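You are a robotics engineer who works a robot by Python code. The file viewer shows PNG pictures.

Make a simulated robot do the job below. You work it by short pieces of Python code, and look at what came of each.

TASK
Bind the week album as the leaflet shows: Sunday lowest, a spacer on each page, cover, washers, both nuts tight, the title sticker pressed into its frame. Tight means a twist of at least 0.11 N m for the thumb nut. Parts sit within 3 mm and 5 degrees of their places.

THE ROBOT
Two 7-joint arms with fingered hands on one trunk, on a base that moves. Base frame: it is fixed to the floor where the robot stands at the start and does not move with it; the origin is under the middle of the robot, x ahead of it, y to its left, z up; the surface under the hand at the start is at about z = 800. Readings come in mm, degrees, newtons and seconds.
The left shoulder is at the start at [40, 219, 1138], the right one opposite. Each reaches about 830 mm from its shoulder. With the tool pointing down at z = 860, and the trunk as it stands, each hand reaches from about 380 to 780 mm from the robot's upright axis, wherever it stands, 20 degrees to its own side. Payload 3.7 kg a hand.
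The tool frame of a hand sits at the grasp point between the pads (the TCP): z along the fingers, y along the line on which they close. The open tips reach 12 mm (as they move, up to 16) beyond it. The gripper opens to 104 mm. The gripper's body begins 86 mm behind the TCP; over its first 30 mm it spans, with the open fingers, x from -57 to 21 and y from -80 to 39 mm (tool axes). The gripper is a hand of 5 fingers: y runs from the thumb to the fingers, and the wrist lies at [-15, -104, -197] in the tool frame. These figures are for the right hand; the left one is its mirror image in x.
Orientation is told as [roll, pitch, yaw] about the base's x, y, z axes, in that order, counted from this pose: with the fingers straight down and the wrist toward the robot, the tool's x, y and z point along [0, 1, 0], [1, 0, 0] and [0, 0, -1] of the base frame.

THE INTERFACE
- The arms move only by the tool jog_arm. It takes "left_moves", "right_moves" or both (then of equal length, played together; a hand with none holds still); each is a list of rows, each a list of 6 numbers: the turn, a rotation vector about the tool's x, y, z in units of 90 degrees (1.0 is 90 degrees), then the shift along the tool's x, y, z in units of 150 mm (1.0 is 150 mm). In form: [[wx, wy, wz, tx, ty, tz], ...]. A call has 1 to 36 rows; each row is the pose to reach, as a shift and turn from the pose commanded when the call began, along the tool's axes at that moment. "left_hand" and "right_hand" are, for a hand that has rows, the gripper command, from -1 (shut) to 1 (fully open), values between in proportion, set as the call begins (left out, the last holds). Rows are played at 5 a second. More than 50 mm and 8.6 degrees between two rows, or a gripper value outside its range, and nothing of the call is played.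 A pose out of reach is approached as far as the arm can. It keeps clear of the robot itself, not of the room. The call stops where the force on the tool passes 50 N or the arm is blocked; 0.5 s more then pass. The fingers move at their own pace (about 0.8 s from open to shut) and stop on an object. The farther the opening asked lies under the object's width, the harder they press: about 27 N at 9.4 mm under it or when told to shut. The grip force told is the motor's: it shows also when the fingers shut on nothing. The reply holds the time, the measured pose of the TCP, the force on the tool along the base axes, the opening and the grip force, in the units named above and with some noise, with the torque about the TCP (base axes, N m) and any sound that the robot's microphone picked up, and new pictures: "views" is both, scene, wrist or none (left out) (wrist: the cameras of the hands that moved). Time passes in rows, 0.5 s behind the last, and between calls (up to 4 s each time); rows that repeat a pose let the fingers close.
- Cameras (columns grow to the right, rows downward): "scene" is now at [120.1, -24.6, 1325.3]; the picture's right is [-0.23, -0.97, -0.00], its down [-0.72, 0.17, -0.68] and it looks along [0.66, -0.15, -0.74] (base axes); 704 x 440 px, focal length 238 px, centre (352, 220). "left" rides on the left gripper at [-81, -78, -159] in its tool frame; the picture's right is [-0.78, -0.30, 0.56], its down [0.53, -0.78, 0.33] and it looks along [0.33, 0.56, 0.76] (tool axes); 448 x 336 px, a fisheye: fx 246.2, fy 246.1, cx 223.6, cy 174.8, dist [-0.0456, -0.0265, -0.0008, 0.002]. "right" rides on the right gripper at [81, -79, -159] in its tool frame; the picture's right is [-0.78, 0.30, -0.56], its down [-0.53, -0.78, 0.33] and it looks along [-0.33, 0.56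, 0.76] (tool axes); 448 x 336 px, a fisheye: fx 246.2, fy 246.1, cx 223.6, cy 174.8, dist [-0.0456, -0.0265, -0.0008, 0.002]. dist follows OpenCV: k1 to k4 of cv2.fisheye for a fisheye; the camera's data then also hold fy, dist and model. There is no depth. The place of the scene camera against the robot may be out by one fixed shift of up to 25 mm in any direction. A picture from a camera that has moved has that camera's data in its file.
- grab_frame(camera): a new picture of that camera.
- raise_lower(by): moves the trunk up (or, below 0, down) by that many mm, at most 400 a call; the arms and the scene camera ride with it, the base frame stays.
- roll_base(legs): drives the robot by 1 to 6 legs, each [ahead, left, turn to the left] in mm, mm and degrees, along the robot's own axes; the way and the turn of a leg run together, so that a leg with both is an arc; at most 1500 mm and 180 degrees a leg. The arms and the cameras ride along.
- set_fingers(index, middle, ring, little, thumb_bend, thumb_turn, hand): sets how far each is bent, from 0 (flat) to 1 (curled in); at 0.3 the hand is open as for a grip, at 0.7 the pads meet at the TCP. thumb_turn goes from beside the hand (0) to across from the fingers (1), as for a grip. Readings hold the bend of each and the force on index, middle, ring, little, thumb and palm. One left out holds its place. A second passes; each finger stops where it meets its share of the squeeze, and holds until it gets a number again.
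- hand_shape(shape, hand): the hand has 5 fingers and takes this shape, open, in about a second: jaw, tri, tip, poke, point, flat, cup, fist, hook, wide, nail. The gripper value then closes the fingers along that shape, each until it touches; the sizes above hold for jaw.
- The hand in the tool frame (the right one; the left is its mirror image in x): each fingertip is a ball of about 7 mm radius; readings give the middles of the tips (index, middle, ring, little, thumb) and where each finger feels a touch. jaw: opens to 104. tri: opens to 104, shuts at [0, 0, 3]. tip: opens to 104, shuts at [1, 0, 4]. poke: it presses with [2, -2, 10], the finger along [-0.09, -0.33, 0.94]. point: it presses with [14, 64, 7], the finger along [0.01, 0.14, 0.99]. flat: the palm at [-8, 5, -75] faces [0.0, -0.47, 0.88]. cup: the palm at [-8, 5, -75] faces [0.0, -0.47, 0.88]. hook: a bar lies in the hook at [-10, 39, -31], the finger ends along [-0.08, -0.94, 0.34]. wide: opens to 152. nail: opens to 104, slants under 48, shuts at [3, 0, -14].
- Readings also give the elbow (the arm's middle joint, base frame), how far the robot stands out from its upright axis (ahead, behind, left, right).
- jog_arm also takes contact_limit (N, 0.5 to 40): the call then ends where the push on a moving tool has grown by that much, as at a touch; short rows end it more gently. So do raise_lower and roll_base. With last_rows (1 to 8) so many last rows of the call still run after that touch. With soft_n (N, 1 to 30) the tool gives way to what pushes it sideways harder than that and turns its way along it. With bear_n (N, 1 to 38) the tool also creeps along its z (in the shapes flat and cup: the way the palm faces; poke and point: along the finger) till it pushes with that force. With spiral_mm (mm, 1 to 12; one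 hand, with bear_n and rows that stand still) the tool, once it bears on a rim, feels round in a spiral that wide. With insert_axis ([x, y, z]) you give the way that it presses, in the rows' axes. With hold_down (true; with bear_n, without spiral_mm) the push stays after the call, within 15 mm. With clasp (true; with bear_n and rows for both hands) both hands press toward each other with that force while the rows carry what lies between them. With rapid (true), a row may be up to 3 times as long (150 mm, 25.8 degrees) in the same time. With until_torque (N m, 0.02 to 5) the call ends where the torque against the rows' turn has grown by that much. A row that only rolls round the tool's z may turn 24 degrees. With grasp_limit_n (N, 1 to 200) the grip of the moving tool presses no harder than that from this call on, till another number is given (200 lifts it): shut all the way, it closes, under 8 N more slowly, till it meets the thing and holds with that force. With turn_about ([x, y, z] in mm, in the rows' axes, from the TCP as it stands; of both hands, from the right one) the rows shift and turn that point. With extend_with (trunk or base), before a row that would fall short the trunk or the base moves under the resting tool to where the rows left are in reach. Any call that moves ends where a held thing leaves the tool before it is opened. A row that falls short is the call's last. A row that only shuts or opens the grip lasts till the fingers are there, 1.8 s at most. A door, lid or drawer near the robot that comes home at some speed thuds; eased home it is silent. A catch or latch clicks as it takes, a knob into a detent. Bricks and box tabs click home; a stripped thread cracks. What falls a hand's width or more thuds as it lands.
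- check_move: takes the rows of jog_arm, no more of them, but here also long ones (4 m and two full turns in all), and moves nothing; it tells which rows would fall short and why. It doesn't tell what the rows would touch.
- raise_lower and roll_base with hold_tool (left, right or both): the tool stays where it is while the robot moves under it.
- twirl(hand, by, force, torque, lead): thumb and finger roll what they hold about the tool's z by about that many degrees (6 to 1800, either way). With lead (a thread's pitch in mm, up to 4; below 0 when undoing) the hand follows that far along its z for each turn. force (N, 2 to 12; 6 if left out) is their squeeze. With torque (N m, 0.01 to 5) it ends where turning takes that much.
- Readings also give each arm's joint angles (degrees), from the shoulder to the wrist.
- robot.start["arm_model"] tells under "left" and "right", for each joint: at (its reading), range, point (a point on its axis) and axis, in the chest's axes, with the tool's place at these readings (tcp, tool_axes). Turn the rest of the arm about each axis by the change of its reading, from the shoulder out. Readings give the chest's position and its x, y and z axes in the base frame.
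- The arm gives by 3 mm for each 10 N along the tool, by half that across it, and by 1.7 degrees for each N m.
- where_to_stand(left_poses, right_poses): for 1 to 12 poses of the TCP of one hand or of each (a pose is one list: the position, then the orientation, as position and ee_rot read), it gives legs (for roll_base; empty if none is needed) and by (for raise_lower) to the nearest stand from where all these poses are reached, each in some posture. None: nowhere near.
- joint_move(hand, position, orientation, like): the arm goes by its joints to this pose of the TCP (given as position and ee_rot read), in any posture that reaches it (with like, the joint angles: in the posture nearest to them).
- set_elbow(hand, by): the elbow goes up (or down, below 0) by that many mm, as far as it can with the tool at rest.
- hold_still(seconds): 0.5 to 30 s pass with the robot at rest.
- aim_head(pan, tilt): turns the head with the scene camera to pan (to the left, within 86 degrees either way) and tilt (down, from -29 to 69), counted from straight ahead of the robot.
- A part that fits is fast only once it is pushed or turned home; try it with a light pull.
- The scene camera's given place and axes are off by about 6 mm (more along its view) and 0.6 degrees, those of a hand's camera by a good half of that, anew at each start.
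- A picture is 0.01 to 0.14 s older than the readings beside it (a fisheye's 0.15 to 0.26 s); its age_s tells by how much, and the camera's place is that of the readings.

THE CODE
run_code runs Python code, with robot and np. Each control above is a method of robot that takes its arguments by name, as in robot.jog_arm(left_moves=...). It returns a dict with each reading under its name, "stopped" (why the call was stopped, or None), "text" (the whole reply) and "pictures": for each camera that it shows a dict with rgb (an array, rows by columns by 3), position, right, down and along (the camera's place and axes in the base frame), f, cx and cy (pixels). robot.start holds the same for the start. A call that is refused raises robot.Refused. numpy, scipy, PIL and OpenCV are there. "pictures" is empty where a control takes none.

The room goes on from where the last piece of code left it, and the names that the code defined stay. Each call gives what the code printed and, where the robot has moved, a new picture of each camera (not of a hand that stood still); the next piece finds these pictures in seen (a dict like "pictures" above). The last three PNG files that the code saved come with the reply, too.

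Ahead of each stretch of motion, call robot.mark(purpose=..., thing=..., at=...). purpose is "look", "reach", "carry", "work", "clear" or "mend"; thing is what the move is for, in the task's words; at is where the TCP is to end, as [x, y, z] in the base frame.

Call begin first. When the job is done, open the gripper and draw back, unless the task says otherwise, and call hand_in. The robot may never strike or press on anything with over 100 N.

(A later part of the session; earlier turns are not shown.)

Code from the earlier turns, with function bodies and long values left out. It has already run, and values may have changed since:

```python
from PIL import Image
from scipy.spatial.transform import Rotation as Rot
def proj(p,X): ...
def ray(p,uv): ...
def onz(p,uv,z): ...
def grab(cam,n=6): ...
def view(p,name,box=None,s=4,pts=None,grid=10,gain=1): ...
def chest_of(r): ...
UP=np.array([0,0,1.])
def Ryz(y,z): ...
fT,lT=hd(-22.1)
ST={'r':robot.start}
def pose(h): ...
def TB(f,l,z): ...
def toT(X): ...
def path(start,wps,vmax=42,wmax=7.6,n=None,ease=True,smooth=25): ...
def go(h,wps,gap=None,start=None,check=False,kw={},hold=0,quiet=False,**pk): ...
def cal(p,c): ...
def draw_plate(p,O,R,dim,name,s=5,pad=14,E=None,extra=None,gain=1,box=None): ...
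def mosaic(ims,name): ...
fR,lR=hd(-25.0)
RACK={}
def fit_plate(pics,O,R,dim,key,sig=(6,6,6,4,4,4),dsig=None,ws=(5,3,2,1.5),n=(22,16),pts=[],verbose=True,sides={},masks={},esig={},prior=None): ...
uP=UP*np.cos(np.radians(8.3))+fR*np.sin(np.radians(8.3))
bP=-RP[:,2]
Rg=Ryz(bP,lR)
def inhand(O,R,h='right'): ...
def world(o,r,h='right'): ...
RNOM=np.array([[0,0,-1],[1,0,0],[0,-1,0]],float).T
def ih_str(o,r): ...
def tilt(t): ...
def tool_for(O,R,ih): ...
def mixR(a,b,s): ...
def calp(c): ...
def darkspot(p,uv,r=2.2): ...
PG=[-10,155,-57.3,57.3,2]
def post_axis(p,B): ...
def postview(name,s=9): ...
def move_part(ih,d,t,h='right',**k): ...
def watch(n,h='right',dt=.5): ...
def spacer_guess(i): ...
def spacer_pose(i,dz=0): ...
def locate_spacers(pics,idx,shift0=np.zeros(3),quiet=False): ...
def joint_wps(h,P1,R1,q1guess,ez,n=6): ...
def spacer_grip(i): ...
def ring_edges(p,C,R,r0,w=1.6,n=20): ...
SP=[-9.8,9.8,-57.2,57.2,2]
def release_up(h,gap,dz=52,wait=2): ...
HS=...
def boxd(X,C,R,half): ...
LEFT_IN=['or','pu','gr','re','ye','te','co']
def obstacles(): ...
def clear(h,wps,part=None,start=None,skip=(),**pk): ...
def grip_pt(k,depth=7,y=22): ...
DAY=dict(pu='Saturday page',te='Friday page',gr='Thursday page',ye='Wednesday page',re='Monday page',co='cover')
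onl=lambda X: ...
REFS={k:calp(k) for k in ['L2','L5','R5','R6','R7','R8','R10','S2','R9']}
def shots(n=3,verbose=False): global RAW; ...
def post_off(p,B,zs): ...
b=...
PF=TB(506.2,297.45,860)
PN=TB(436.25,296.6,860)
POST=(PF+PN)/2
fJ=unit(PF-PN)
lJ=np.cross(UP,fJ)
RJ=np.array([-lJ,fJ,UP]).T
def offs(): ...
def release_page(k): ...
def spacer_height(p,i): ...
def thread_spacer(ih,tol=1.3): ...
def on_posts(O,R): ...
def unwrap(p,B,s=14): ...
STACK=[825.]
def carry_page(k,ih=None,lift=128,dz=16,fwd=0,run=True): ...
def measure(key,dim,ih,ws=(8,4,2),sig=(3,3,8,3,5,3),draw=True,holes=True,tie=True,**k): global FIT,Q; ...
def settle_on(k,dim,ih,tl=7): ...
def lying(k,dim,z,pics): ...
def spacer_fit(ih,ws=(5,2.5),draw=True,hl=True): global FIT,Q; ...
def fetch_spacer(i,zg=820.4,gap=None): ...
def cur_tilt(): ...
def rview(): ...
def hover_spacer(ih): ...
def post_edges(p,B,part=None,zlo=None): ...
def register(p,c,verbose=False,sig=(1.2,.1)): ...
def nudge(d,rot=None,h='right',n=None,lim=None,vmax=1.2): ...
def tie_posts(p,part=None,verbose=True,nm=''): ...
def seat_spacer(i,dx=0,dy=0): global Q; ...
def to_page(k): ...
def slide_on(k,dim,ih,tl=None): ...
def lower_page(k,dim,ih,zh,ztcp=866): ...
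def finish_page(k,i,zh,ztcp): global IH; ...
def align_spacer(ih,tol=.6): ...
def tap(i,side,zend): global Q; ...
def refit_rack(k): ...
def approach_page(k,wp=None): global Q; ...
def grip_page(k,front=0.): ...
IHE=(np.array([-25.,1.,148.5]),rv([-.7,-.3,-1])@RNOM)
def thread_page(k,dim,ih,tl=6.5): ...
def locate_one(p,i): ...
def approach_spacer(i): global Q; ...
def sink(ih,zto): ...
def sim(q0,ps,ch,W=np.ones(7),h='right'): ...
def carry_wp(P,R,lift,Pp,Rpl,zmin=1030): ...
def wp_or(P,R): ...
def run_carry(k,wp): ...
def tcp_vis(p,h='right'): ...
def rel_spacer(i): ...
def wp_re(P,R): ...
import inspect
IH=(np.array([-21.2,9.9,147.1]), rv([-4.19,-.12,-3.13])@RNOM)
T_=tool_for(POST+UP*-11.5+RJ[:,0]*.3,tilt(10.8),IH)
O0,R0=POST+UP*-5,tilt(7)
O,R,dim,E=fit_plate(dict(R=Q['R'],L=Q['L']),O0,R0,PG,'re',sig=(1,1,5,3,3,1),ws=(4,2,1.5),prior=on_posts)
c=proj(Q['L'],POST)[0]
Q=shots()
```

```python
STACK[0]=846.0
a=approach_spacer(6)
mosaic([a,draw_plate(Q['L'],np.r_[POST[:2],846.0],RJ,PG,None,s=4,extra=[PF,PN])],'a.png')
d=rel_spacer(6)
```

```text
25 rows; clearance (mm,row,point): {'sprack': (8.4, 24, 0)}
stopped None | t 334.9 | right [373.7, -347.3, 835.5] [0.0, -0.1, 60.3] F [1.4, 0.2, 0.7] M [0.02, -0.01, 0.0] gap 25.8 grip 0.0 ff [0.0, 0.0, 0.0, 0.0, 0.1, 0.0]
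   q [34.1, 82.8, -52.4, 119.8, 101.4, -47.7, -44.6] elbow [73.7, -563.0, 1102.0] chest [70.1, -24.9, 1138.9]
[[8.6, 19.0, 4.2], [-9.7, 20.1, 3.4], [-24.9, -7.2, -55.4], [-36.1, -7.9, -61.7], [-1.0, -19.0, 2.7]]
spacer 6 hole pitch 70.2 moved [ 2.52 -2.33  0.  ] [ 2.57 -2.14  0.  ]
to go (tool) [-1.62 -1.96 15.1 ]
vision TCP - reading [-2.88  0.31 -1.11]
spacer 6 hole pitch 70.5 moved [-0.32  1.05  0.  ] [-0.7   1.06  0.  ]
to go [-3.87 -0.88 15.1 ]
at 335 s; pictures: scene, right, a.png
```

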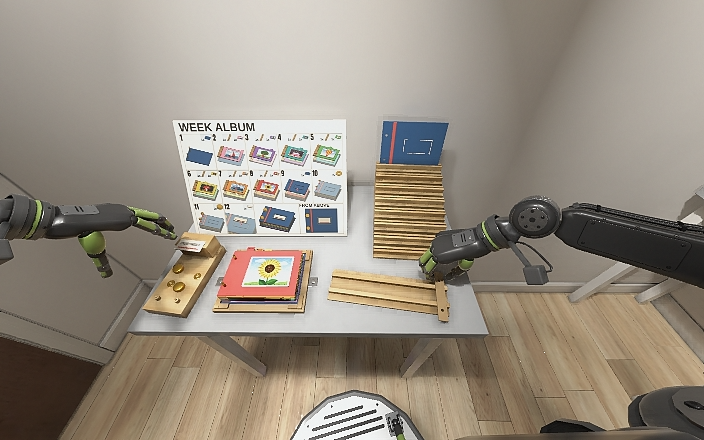

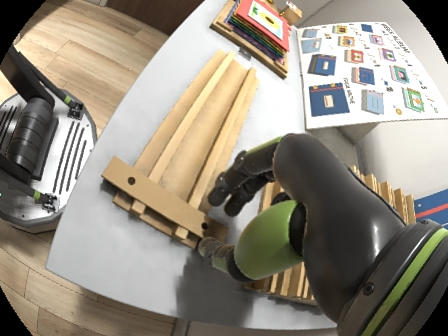

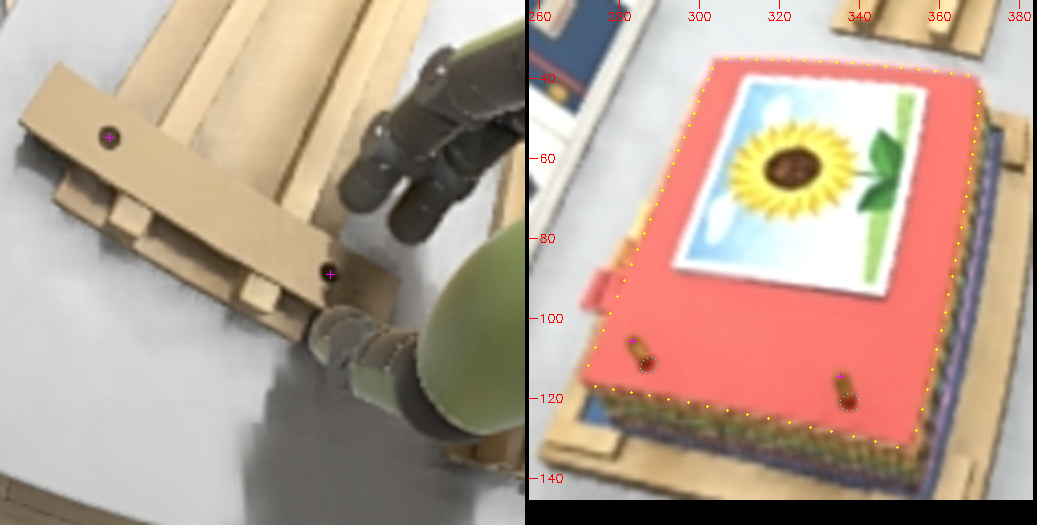

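```python
exec(inspect.getsource(fetch_spacer).replace('grasp_limit_n=9','grasp_limit_n=7'))
ih=fetch_spacer(6,820.2)
```

```text
stopped None | t 336.4 | right [374.4, -348.5, 819.4] [0.1, -0.2, 60.9] F [-1.1, 0.8, 0.3] M [-0.03, 0.0, 0.0] gap 25.8 grip 0.1 ff [0.0, 0.0, 0.0, 0.1, 0.0, 0.0]
   q [33.0, 81.4, -53.1, 117.8, 101.1, -47.1, -46.9] elbow [73.6, -559.1, 1092.9] chest [70.1, -24.9, 1138.9]
stopped None | t 337.5 | right [374.4, -348.4, 819.5] [0.1, -0.2, 60.9] F [-0.6, 0.5, 0.8] M [-0.03, 0.01, 0.0] gap 18.9 grip 6.8 ff [2.6, 3.1, 0.0, 0.0, 5.7, 0.0]
   q [33.0, 81.4, -53.1, 117.8, 101.0, -47.1, -46.8] elbow [73.6, -559.1, 1092.9] chest [70.1, -24.9, 1138.9]
   tips [[9.1, 15.9, 4.0], [-9.0, 15.1, 3.4], [-24.7, -6.8, -59.2], [-35.6, -8.1, -65.3], [-0.2, -15.0, 1.8]] bend [0.63, 0.64, 0.97, 0.98, 0.63, 1.0]
[[9.6, 11.7, 4.0], [-8.6, 11.0, 3.0], None, None, [-0.5, -9.6, 3.1]]
stopped None | t 342.5 | right [588.1, 83.9, 871.0] [0.8, -0.9, 67.8] F [0.1, -0.2, -0.7] M [0.0, 0.02, 0.02] gap 18.3 grip 7.5 ff [2.4, 2.9, 0.0, 0.0, 5.4, 0.0]
   q [69.9, -3.8, -71.4, 64.0, 73.1, -61.1, -15.1] elbow [376.2, -250.4, 1038.8] chest [71.8, -23.4, 1139.0]
[[9.1, 15.9, 4.0], [-9.0, 15.1, 3.4], [-24.9, -5.4, -64.5], [-36.7, -6.4, -70.6], [-0.4, -16.2, 1.5]]
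fit sp  R:-,21(0.2),6(-0.4),22(0.1) L:-,22(0.1),6(0.3),23(0.1)
in hand [43.25  2.3   2.42] [ 3.09 -1.56  2.14]
vs posts F [-2.61 -1.14  9.7 ] N [-6.16 -1.09  8.74] rot [ 0.73 -2.21 -2.92]
at 342 s; pictures: scene, right, a.png
```

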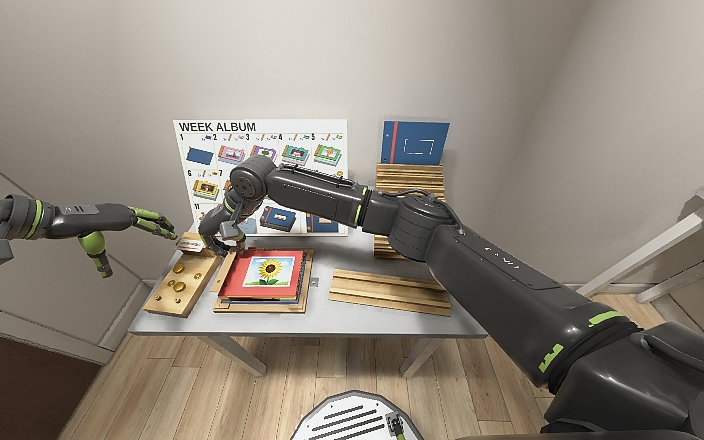

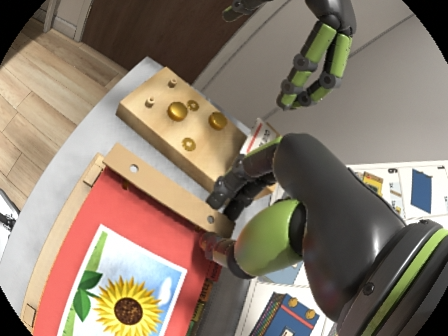

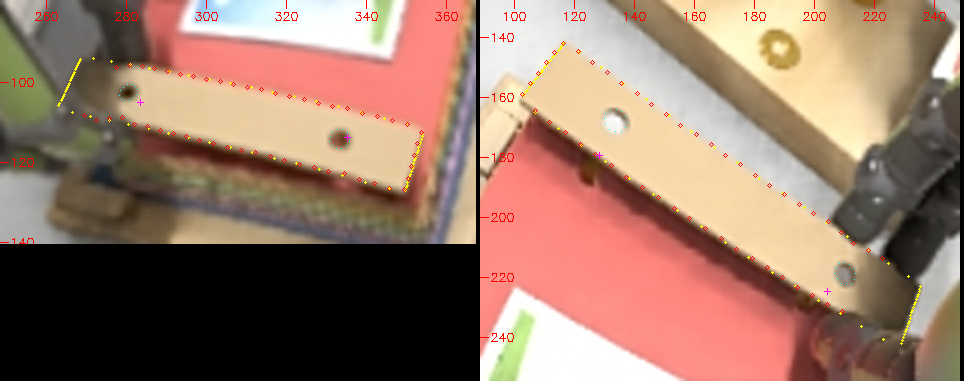

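```python
ih=hover_spacer(ih)
```

```text
stopped None | t 344.0 | right [588.0, 82.2, 866.2] [1.7, -1.2, 70.7] F [-0.5, -1.3, -0.6] M [-0.01, 0.02, 0.01] gap 18.3 grip 7.2 ff [2.4, 3.0, 0.0, 0.1, 5.3, 0.0]
   q [73.9, -2.6, -78.4, 62.3, 83.4, -56.8, -19.4] elbow [382.3, -256.7, 1053.4] chest [71.9, -23.5, 1138.5]
fit sp  R:-,22(0.3),6(-0.1),22(0.1) L:2(-1.4),22(0.1),6(0.4),22(0.2)
in hand [43.9  -0.28  1.12] [ 2.52 -1.89  2.27]
vs posts F [ 2.13 -1.21  6.5 ] N [ 1.98 -1.25  6.25] rot [ 0.2  -1.35 -0.13]
at 344 s; pictures: scene, right, a.png
```

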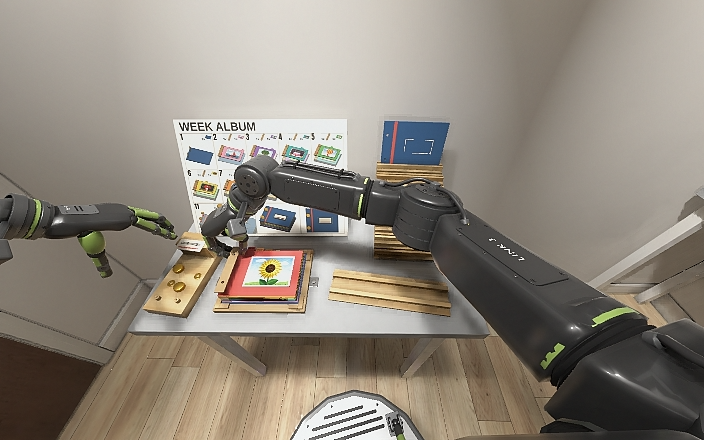

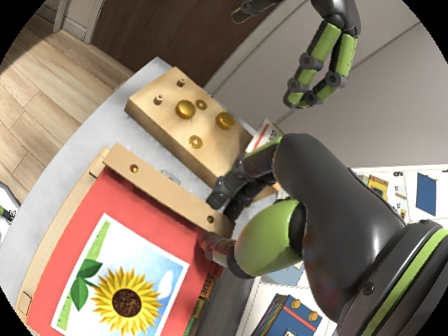

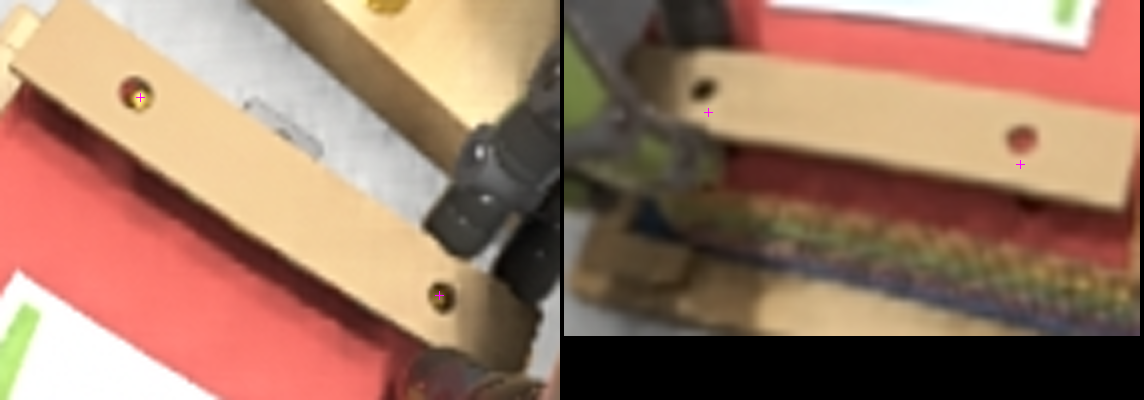

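```python
ih=sink(ih,1.5)
```

```text
stopped None | t 345.2 | right [588.7, 82.1, 862.7] [1.7, -1.2, 70.7] F [-0.2, -0.7, -0.1] M [-0.02, 0.01, 0.0] gap 18.6 grip 7.0 ff [2.3, 2.7, 0.0, 0.0, 4.9, 0.0]
   q [77.3, -2.6, -85.4, 61.2, 90.1, -52.0, -19.8] elbow [387.6, -252.0, 1072.3] chest [71.4, -23.2, 1141.0]
fit sp  R:-,21(0.2),6(-0.1),22(0.2) L:1(-0.4),22(0.3),6(0.1),22(0.2)
in hand [43.88  1.36  1.67] [ 3.21 -1.96  1.9 ]
vs posts F [ 0.09 -0.57  2.53] N [ 0.4  -0.62  2.19] rot [ 0.28 -2.04  0.25]
at 346 s; pictures: scene, right, a.png
```

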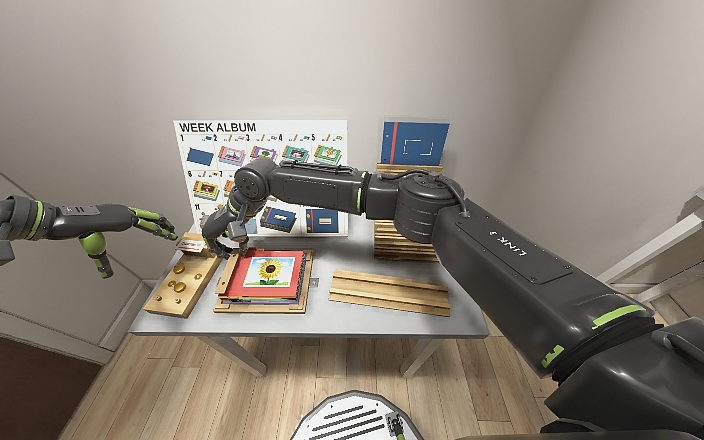

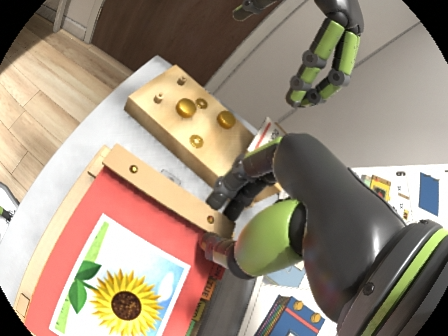

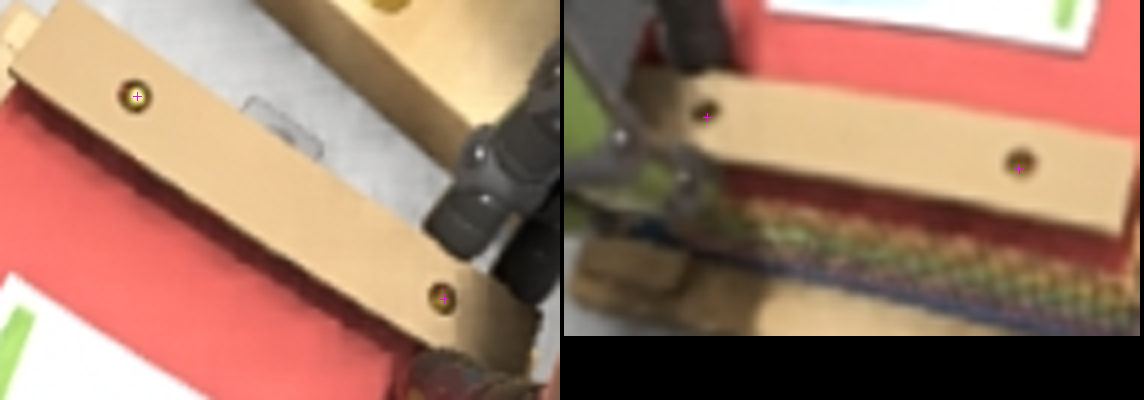

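```python
z=seat_spacer(6,-0.1,0.3); print(z)
```

```text
stopped None | t 346.8 | right [588.9, 84.4, 857.8] [1.7, -1.2, 70.7] F [0.5, -1.1, 0.6] M [0.0, 0.03, 0.0] gap 18.6 grip 7.4 ff [2.3, 2.7, 0.0, 0.1, 5.1, 0.1]
   q [76.8, -2.9, -85.4, 60.4, 90.0, -51.8, -20.4] elbow [387.4, -256.4, 1070.8] chest [71.3, -23.3, 1141.0]
[[9.6, 10.5, 3.8], [-9.1, 9.0, 3.1], None, None, [0.8, -9.5, 2.9]]
stopped None | t 348.7 | right [588.9, 83.5, 885.3] [1.7, -1.2, 70.7] F [-0.4, 0.1, 0.7] M [-0.03, -0.01, -0.03] gap 26.8 grip 0.1 ff [0.0, 0.0, 0.0, 0.0, 0.1, 0.0]
   q [80.2, -2.3, -85.6, 62.2, 92.0, -53.2, -18.6] elbow [390.3, -258.3, 1087.4] chest [70.9, -22.8, 1138.3]
lying sp z 856.2 xy [-0.04 -0.18] rot [-0.15 -1.24  0.74]
856.2417677599637
at 349 s; pictures: scene, right, a.png
```

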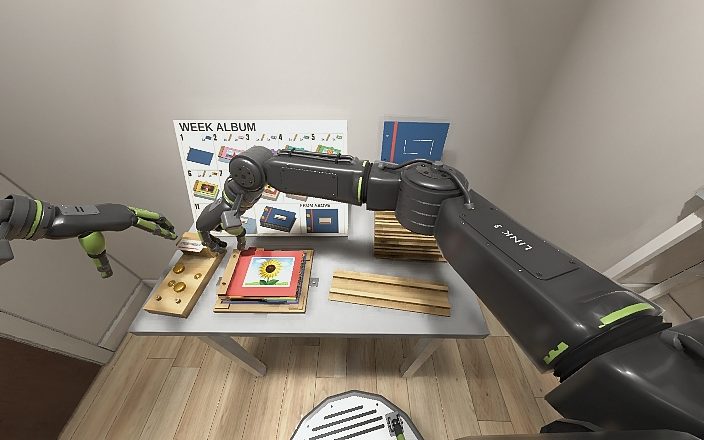

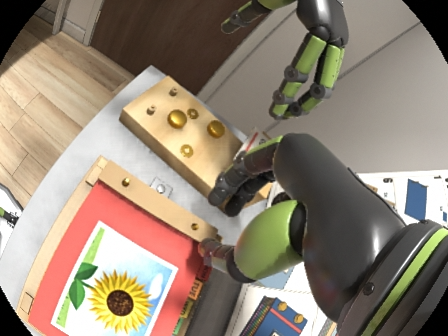

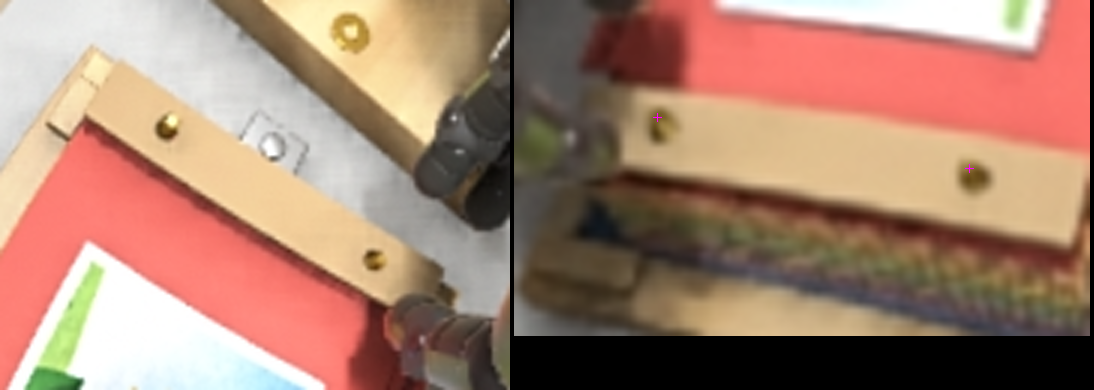

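```python
print(SP)
P,R=pose('right'); Rd=mixR(R,Ryz(lJ,-UP),.5); A=POST-lJ*6.5+fJ*1; A[2]=872; B=A.copy(); B[2]=858.3
robot.mark(purpose='work',thing='seventh spacer',at=[float(x) for x in B])
r=go('right',[(np.r_[(A+fJ*6)[:2],882],Rd),(A,Rd)],vmax=25,smooth=4,gap=3)
r=go('right',[(B,Rd)],vmax=4.5,kw=dict(contact_limit=6)); print(r['right_fingertips'], r.get('right_touch'))
Q=shots(2); O,R=lying('sp',SP,STACK[0]+2.5,dict(R=Q['R'],L=Q['L'])); mosaic([view(Q['R'],None,(150,150,320,280),3,grid=0),postview(None,6)],'a.png')
```

```text
[-9.8, 9.8, -57.2, 57.2, 2]
stopped None | t 350.0 | right [545.8, 92.7, 872.9] [0.8, -0.7, 69.6] F [-1.2, 0.2, -0.4] M [0.02, -0.03, -0.03] gap 4.1 grip 0.0 ff [0.0, 0.0, 0.0, 0.1, 0.0, 0.1]
   q [80.0, 0.8, -89.5, 75.2, 83.6, -50.1, -4.4] elbow [388.9, -277.8, 1086.4] chest [70.9, -22.9, 1138.4]
stopped stopped in row 5 (right hand): the force on the tool changed by as much as was asked; the commanded pose now lies on the row's line, as far along as the tool got | t 351.5 | right [547.3, 91.7, 864.6] [0.8, -0.9, 69.7] F [0.3, -0.4, 0.2] M [0.01, 0.0, -0.01] gap 4.3 grip 0.0 ff [0.0, 0.1, 0.0, 0.0, 0.0, 0.1]
   q [78.9, 0.8, -89.6, 74.7, 83.1, -49.5, -5.1] elbow [385.9, -274.4, 1080.4] chest [70.9, -22.9, 1138.3]
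[[8.0, 9.5, 3.8], [-9.0, 8.7, 4.1], [-25.0, -6.1, -55.7], [-35.9, -8.0, -61.7], [0.2, -10.9, 2.8]] None
lying sp z 849.4 xy [-0.63 -0.41] rot [-1.4  -1.4   0.27]
at 352 s; pictures: scene, right, a.png
```

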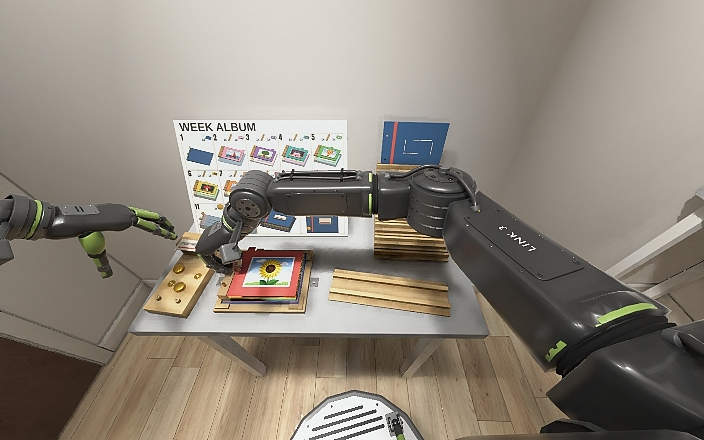

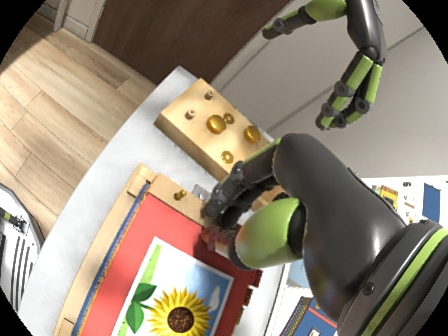

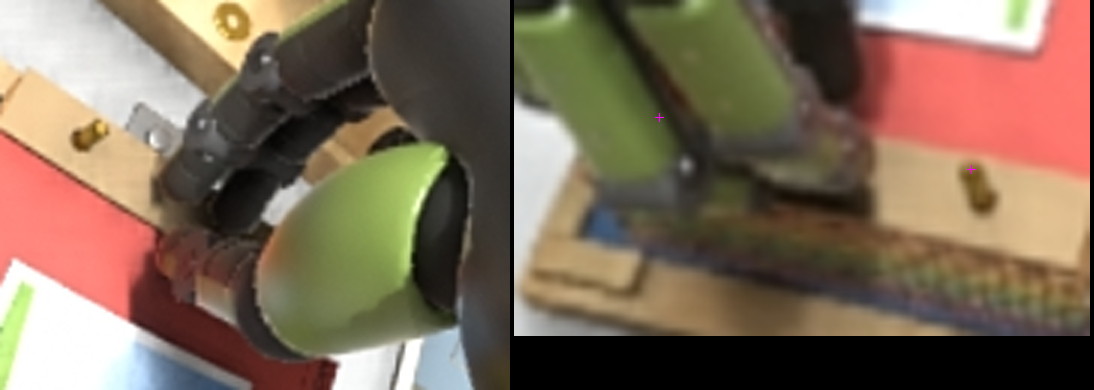

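```python
STACK[0]=848.6
S=register(cal(grab('scene',4),'S'),'S')
for z in (0,80,100):
    pass
lines=[TB(f,l,800) for f in (820,840,860) for l in np.arange(-260,490,25)]
a=view(S,None,(330,100,520,310),5,grid=20,gain=1.2,pts=proj(S,[TB(840,l,800) for l in np.arange(-260,490,50)]+[TB(842,l,0) for l in np.arange(-1000,-400,50)]))
Image.fromarray(a).save('a.png')
print(RACK['co'][:3], toT(RACK['co'][0]), toT(fR),toT(lR),toT(uP),toT(bP)); print(HS); print(LEFT_IN)
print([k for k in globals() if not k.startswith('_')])
```

```text
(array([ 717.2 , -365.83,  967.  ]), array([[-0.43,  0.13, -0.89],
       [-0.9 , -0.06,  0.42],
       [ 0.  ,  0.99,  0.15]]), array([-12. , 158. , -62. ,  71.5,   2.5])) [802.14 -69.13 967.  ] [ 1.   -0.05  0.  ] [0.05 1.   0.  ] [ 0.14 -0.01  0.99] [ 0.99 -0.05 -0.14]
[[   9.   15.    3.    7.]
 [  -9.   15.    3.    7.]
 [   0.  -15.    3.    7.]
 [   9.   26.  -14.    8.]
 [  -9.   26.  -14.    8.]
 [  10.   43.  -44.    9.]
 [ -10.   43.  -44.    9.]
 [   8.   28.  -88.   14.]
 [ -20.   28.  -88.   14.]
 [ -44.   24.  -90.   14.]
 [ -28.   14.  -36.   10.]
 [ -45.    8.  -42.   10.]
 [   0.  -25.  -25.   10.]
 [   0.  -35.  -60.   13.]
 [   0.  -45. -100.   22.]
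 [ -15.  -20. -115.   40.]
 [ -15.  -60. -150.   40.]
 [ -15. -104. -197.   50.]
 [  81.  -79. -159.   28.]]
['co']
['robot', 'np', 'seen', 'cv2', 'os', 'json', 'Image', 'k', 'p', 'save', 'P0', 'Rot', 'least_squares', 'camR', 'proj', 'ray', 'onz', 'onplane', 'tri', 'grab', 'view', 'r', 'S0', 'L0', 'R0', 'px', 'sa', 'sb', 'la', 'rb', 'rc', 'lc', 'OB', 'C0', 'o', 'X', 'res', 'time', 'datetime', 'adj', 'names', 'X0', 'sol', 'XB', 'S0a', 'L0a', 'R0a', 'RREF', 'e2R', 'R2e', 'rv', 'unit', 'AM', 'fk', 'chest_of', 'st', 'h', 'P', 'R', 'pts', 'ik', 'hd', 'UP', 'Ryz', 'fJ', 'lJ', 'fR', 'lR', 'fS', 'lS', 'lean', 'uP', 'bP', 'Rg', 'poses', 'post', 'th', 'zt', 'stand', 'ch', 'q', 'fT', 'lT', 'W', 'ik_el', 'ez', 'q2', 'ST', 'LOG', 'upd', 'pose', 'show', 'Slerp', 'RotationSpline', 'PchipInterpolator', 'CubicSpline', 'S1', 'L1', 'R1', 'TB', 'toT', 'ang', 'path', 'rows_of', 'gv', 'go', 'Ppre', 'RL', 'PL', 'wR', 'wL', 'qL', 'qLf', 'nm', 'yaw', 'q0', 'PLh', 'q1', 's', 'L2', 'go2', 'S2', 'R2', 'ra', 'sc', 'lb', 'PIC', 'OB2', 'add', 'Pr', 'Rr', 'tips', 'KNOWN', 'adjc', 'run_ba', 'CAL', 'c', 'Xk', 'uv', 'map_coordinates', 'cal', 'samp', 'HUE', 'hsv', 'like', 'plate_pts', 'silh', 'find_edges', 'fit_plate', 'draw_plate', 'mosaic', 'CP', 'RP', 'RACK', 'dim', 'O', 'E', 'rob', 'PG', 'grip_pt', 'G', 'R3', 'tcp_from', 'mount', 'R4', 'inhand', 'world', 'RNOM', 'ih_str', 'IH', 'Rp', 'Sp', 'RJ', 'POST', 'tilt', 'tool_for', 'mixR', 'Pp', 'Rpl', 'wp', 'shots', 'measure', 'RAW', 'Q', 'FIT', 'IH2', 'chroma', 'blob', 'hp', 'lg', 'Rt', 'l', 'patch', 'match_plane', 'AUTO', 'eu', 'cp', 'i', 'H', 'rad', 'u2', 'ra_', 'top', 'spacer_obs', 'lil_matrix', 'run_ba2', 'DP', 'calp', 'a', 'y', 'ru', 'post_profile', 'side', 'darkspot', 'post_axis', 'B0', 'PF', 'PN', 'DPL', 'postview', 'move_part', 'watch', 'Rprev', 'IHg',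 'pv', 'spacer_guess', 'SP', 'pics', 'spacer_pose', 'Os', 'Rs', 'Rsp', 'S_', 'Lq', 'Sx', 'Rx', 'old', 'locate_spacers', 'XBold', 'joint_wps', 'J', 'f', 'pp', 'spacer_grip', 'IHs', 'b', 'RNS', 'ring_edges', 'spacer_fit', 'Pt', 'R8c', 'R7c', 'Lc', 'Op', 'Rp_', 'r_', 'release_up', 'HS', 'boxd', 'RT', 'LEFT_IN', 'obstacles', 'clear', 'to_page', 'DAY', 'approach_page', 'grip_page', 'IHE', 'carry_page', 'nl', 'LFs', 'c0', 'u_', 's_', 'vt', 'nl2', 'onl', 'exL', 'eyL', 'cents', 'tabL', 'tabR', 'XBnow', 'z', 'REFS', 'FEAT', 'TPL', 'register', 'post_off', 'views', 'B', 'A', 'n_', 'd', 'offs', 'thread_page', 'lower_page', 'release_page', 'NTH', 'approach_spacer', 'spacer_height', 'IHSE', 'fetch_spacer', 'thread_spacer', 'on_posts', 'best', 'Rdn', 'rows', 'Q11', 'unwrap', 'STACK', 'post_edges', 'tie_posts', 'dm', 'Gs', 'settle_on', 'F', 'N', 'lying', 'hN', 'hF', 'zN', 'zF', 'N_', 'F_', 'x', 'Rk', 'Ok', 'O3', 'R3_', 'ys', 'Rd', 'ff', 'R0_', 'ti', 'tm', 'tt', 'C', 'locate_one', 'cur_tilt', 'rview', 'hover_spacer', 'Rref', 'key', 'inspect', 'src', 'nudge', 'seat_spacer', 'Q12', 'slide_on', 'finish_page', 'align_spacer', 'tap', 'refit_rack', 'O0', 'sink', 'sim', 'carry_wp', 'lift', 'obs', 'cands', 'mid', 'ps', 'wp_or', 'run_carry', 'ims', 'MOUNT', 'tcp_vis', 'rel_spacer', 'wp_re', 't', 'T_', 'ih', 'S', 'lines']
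at 352 s; pictures: a.png
```

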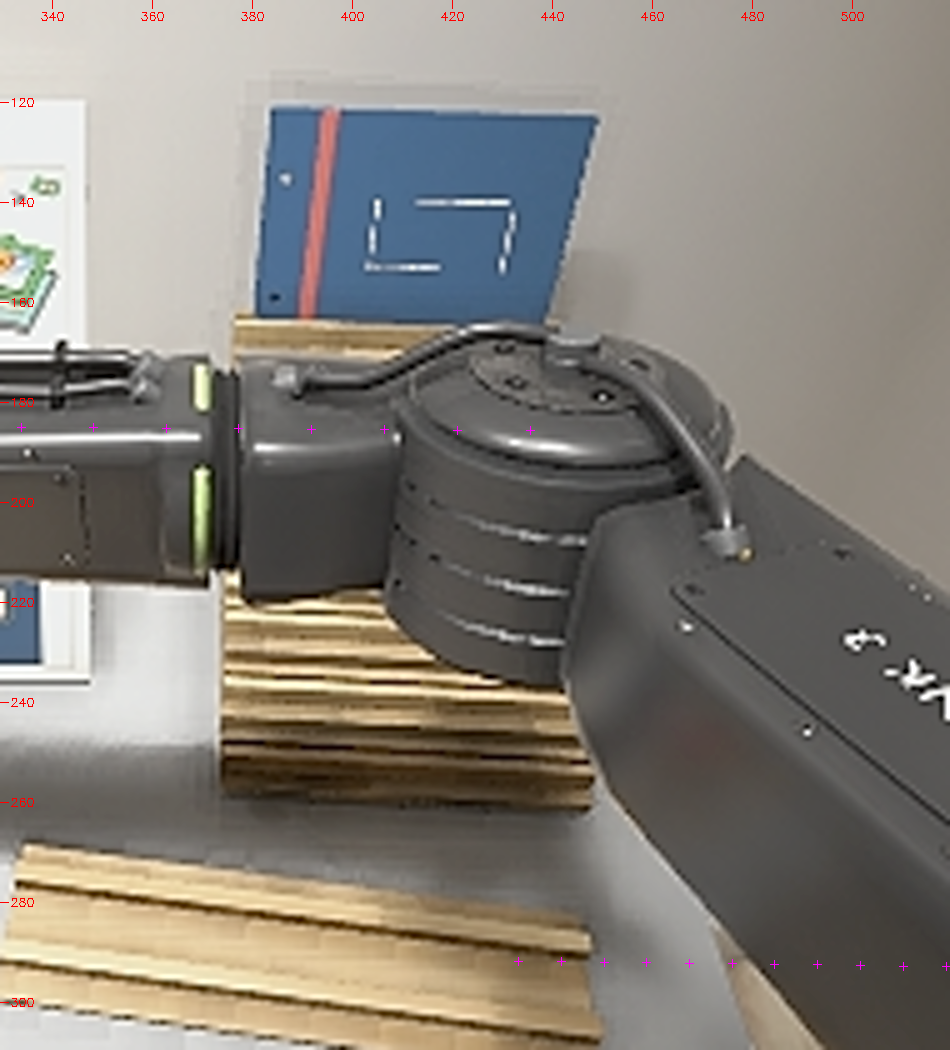

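```python
print({k:(type(v), list(v.keys())[:12] if isinstance(v,dict) else None) for k,v in REFS.items()})
Sr=REFS['S'] if isinstance(REFS['S'],dict) else REFS['S'][0]
a=view(Sr,None,(335,165,395,205),9,grid=10,gain=1.1,pts=proj(Sr,[TB(840,l,800) for l in np.arange(-260,490,50)]))
b=view(Sr,None,(440,160,600,330),5,grid=20,gain=1.2,pts=proj(Sr,[TB(840,l,800) for l in np.arange(-260,490,50)]+[TB(842,l,0) for l in np.arange(-1000,-400,50)]))
mosaic([a,b],'a.png')
view(Sr,'b.png',(0,140,240,440),4,grid=20,gain=1.2,pts=proj(Sr,[TB(840,l,800) for l in np.arange(-260,490,50)]+[TB(842,l,0) for l in np.arange(600,2000,50)]));
print(toT(Sr['position']))
```

```text
{'L2': (<class 'dict'>, ['position', 'right', 'down', 'along', 'f', 'cx', 'cy', 'fy', 'dist', 'model', 'age_s', 'rgb']), 'L5': (<class 'dict'>, ['position', 'right', 'down', 'along', 'f', 'cx', 'cy', 'fy', 'dist', 'model', 'age_s', 'rgb']), 'R5': (<class 'dict'>, ['position', 'right', 'down', 'along', 'f', 'cx', 'cy', 'fy', 'dist', 'model', 'age_s', 'rgb']), 'R6': (<class 'dict'>, ['position', 'right', 'down', 'along', 'f', 'cx', 'cy', 'fy', 'dist', 'model', 'age_s', 'rgb']), 'R7': (<class 'dict'>, ['position', 'right', 'down', 'along', 'f', 'cx', 'cy', 'fy', 'dist', 'model', 'age_s', 'rgb']), 'R8': (<class 'dict'>, ['position', 'right', 'down', 'along', 'f', 'cx', 'cy', 'fy', 'dist', 'model', 'age_s', 'rgb']), 'R10': (<class 'dict'>, ['position', 'right', 'down', 'along', 'f', 'cx', 'cy', 'fy', 'dist', 'model', 'age_s', 'rgb']), 'S2': (<class 'dict'>, ['position', 'right', 'down', 'along', 'f', 'cx', 'cy', 'age_s', 'rgb']), 'R11': (<class 'dict'>, ['position', 'right', 'down', 'along', 'f', 'cx', 'cy', 'fy', 'dist', 'model', 'age_s', 'rgb'])}
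Traceback (most recent call last):
  File "code132", line 2, in <module>
    Sr=REFS['S'] if isinstance(REFS['S'],dict) else REFS['S'][0]
                               ~~~~^^^^^
KeyError: 'S'
at 352 s; pictures: none, as the robot has not moved
```

```python
Sr=REFS['S2']
a=view(Sr,None,(335,165,395,205),9,grid=10,gain=1.1,pts=proj(Sr,[TB(840,l,800) for l in np.arange(-260,490,50)]))
b=view(Sr,None,(440,160,600,330),5,grid=20,gain=1.2,pts=proj(Sr,[TB(840,l,800) for l in np.arange(-260,490,50)]+[TB(842,l,0) for l in np.arange(-1000,-400,50)]))
mosaic([a,b],'a.png')
view(Sr,'b.png',(0,140,240,440),4,grid=20,gain=1.2,pts=proj(Sr,[TB(840,l,800) for l in np.arange(-260,490,50)]+[TB(842,l,0) for l in np.arange(600,2000,50)]));
print(toT(Sr['position'])); print({k:toT(v['position']).round() for k,v in REFS.items()})
```

```text
[ 194.11   11.65 1323.23]
{'L2': array([ 348.,  429., 1094.]), 'L5': array([ 348.,  431., 1093.]), 'R5': array([ 563.,    8., 1011.]), 'R6': array([569.,  11., 963.]), 'R7': array([ 378.,  -12., 1014.]), 'R8': array([420., -15., 979.]), 'R10': array([570.,   2., 988.]), 'S2': array([ 194.,   12., 1323.]), 'R11': array([ 438.,  220., 1004.])}
at 352 s; pictures: a.png, b.png
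```

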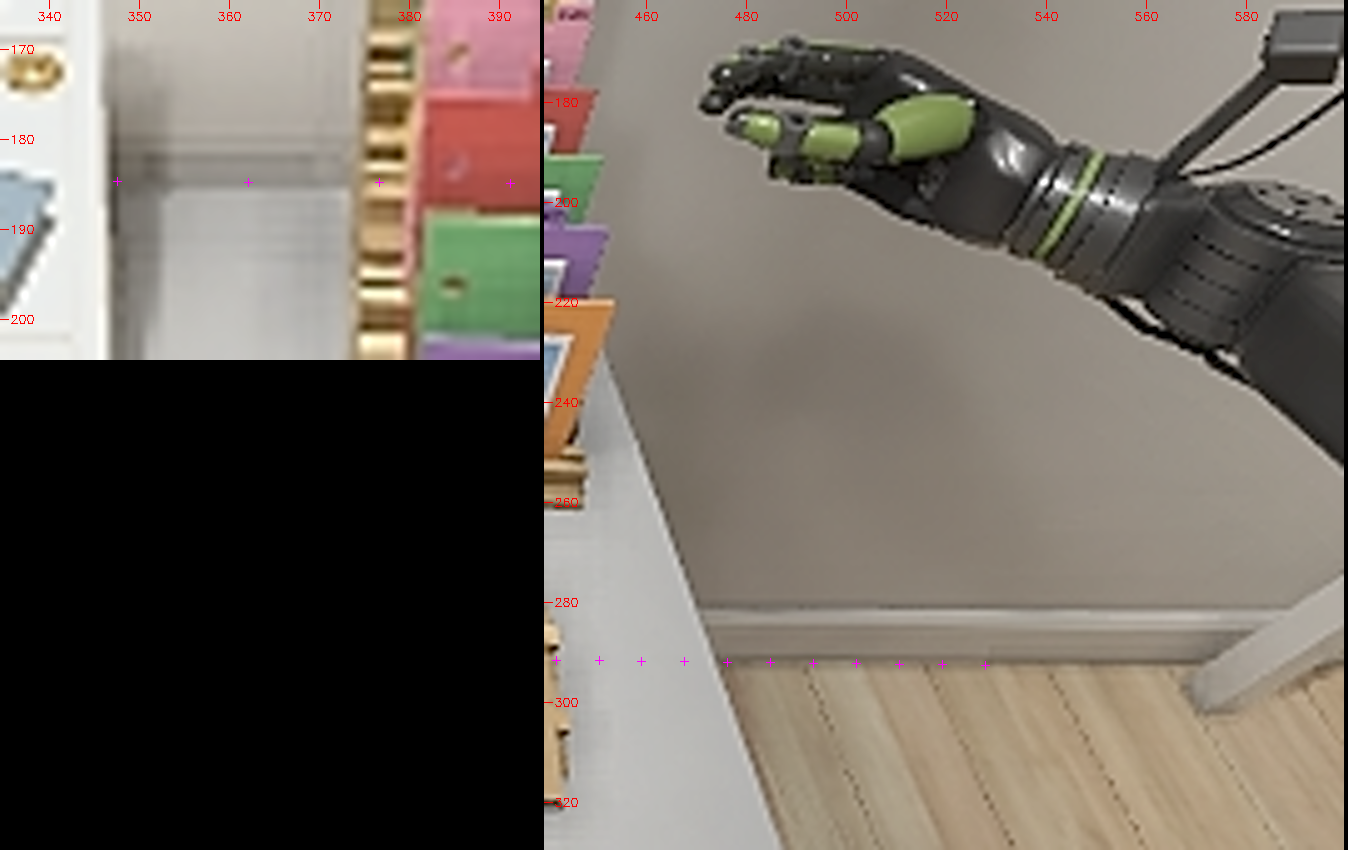

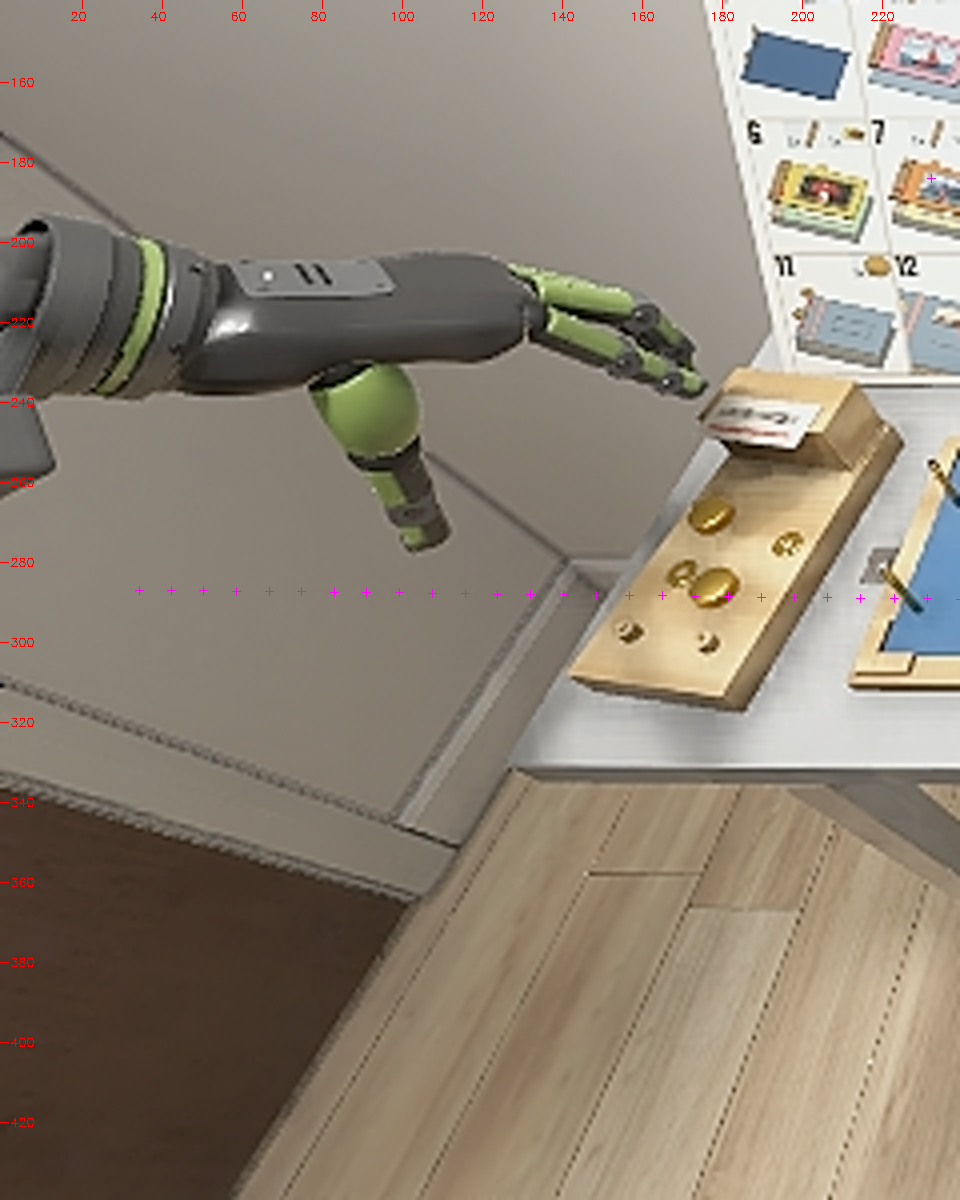

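```python
Sg=Sr['rgb'].astype(float).mean(2)
for u0 in (490,520,550):
    pr=Sg[276:298,u0-5:u0+5].mean(1); print(u0,np.round(pr).astype(int))
def onf(p,uv,f):
    d=ray(p,uv); d=np.asarray(d).reshape(-1); o=p['position']; return toT(o+d*(f-o@fT)/(d@fT))
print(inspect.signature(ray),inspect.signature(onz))
for v in (291,292,293): print(v,toT(onz(Sr,(520,v),0)))
for v in (284.5,285,285.5): print(v,onf(Sr,(520,v),842))
for z in (70,80,90):
    for v in (281,281.5): print(z,v,toT(onz(Sr,(520,v),z)))
```

```text
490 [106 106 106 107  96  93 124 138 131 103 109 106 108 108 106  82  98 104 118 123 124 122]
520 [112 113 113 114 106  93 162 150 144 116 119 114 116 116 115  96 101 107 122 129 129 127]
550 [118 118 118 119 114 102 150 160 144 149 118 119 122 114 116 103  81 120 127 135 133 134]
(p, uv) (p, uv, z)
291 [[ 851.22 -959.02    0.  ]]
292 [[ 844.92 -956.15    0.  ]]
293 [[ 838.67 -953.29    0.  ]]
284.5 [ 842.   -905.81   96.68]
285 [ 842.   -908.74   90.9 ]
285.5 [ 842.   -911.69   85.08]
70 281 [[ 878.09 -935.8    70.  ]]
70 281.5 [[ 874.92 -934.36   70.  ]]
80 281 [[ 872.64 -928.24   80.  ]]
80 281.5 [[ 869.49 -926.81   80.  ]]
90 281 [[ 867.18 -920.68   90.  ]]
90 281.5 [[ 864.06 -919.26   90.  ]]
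at 352 s; pictures: none, as the robot has not moved
```

```python
exec(inspect.getsource(obstacles).replace("TB(892,0,1000)","TB(910,0,1000)"))
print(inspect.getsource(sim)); print(DAY, IHE, ih_str(*IHE), RNOM)
DAY['co']='cover'
Rc=Rot.from_rotvec(-uP*np.radians(4)).as_matrix()@Rg; print(toT(Rc[:,2]))
G=grip_pt('co',8,12); print(toT(G))
P,R=pose('right'); g=toT(G)
wpc=[(P+UP*16,R),(TB(495,200,935),mixR(R,Rc,.2)),(TB(535,-150,1000),mixR(R,Rc,.7)),(TB(670,-290,1005),mixR(R,Rc,.95)),(G-lR*62+UP*3-fR*12,Rc),(G-lR*24,Rc)]
clear('right',wpc,smooth=14)
ps=path((P,R),wpc,smooth=14); print(len(ps))
out=sim(ST['r']['right_joint angles'],ps,chest_of(ST['r'])); print(out)
go('right',wpc,check=True,smooth=14)
for nm,w in (('or',wp_or),('re',wp_re)): print(nm,[(toT(p).round().tolist()) for p,_ in w])
```

```text
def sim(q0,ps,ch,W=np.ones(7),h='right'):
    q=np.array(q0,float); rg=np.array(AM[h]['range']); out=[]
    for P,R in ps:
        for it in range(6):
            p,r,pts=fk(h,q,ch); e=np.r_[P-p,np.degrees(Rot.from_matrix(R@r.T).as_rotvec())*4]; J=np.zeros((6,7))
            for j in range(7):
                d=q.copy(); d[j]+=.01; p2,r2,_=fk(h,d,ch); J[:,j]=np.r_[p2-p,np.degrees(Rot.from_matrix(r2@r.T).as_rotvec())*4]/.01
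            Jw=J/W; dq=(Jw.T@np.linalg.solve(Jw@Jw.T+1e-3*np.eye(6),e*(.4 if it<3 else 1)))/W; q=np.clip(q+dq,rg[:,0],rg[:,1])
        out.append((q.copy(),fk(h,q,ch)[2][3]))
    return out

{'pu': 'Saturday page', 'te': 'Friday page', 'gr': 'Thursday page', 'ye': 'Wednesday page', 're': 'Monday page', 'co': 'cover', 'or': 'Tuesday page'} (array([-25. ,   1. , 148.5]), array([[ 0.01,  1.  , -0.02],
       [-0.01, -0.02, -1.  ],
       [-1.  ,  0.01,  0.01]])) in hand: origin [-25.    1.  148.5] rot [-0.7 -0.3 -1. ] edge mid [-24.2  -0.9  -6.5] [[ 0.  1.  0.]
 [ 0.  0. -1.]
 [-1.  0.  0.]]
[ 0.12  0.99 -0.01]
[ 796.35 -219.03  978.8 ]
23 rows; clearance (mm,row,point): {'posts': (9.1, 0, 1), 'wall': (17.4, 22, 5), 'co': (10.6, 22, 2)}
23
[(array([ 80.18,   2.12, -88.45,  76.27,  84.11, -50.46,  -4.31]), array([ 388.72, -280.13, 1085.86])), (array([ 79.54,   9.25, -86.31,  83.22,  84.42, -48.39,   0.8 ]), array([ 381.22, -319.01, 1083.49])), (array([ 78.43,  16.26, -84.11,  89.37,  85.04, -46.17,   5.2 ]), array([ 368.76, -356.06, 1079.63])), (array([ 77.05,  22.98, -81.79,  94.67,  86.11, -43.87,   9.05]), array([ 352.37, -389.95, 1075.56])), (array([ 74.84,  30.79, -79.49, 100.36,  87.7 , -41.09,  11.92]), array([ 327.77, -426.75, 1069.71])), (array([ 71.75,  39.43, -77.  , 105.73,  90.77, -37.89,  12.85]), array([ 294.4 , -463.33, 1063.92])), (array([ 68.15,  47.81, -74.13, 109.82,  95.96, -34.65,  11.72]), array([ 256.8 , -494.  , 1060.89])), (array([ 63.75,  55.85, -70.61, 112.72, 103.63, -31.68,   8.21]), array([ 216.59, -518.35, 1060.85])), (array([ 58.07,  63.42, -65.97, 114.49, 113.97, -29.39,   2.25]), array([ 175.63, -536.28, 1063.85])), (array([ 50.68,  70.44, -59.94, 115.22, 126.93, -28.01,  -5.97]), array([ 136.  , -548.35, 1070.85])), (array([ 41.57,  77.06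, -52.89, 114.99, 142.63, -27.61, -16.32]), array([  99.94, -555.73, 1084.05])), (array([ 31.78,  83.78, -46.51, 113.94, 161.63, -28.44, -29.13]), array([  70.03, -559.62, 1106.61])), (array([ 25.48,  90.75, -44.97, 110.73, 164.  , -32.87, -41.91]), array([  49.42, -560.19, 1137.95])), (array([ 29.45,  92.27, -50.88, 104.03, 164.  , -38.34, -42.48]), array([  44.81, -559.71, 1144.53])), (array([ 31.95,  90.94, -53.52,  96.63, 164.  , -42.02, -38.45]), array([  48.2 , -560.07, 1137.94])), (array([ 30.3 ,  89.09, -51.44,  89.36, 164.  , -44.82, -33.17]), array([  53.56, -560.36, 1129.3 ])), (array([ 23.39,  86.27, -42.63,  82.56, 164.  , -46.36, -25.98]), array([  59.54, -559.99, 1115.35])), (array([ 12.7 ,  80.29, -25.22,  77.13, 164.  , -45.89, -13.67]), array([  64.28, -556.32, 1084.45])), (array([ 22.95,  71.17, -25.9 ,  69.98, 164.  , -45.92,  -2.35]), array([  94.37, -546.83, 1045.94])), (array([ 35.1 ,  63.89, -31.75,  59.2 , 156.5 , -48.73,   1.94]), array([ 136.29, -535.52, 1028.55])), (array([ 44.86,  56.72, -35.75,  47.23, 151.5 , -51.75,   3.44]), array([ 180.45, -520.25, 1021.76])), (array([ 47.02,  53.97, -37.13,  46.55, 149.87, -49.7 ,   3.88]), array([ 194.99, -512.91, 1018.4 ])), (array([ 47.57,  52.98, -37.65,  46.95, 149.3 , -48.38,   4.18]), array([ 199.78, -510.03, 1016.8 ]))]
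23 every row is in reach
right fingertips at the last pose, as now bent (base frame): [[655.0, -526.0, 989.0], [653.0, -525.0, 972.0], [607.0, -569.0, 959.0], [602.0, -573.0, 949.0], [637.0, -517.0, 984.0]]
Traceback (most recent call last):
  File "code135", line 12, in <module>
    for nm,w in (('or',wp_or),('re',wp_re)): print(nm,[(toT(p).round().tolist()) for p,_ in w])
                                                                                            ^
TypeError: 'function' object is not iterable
at 352 s; pictures: scene
```

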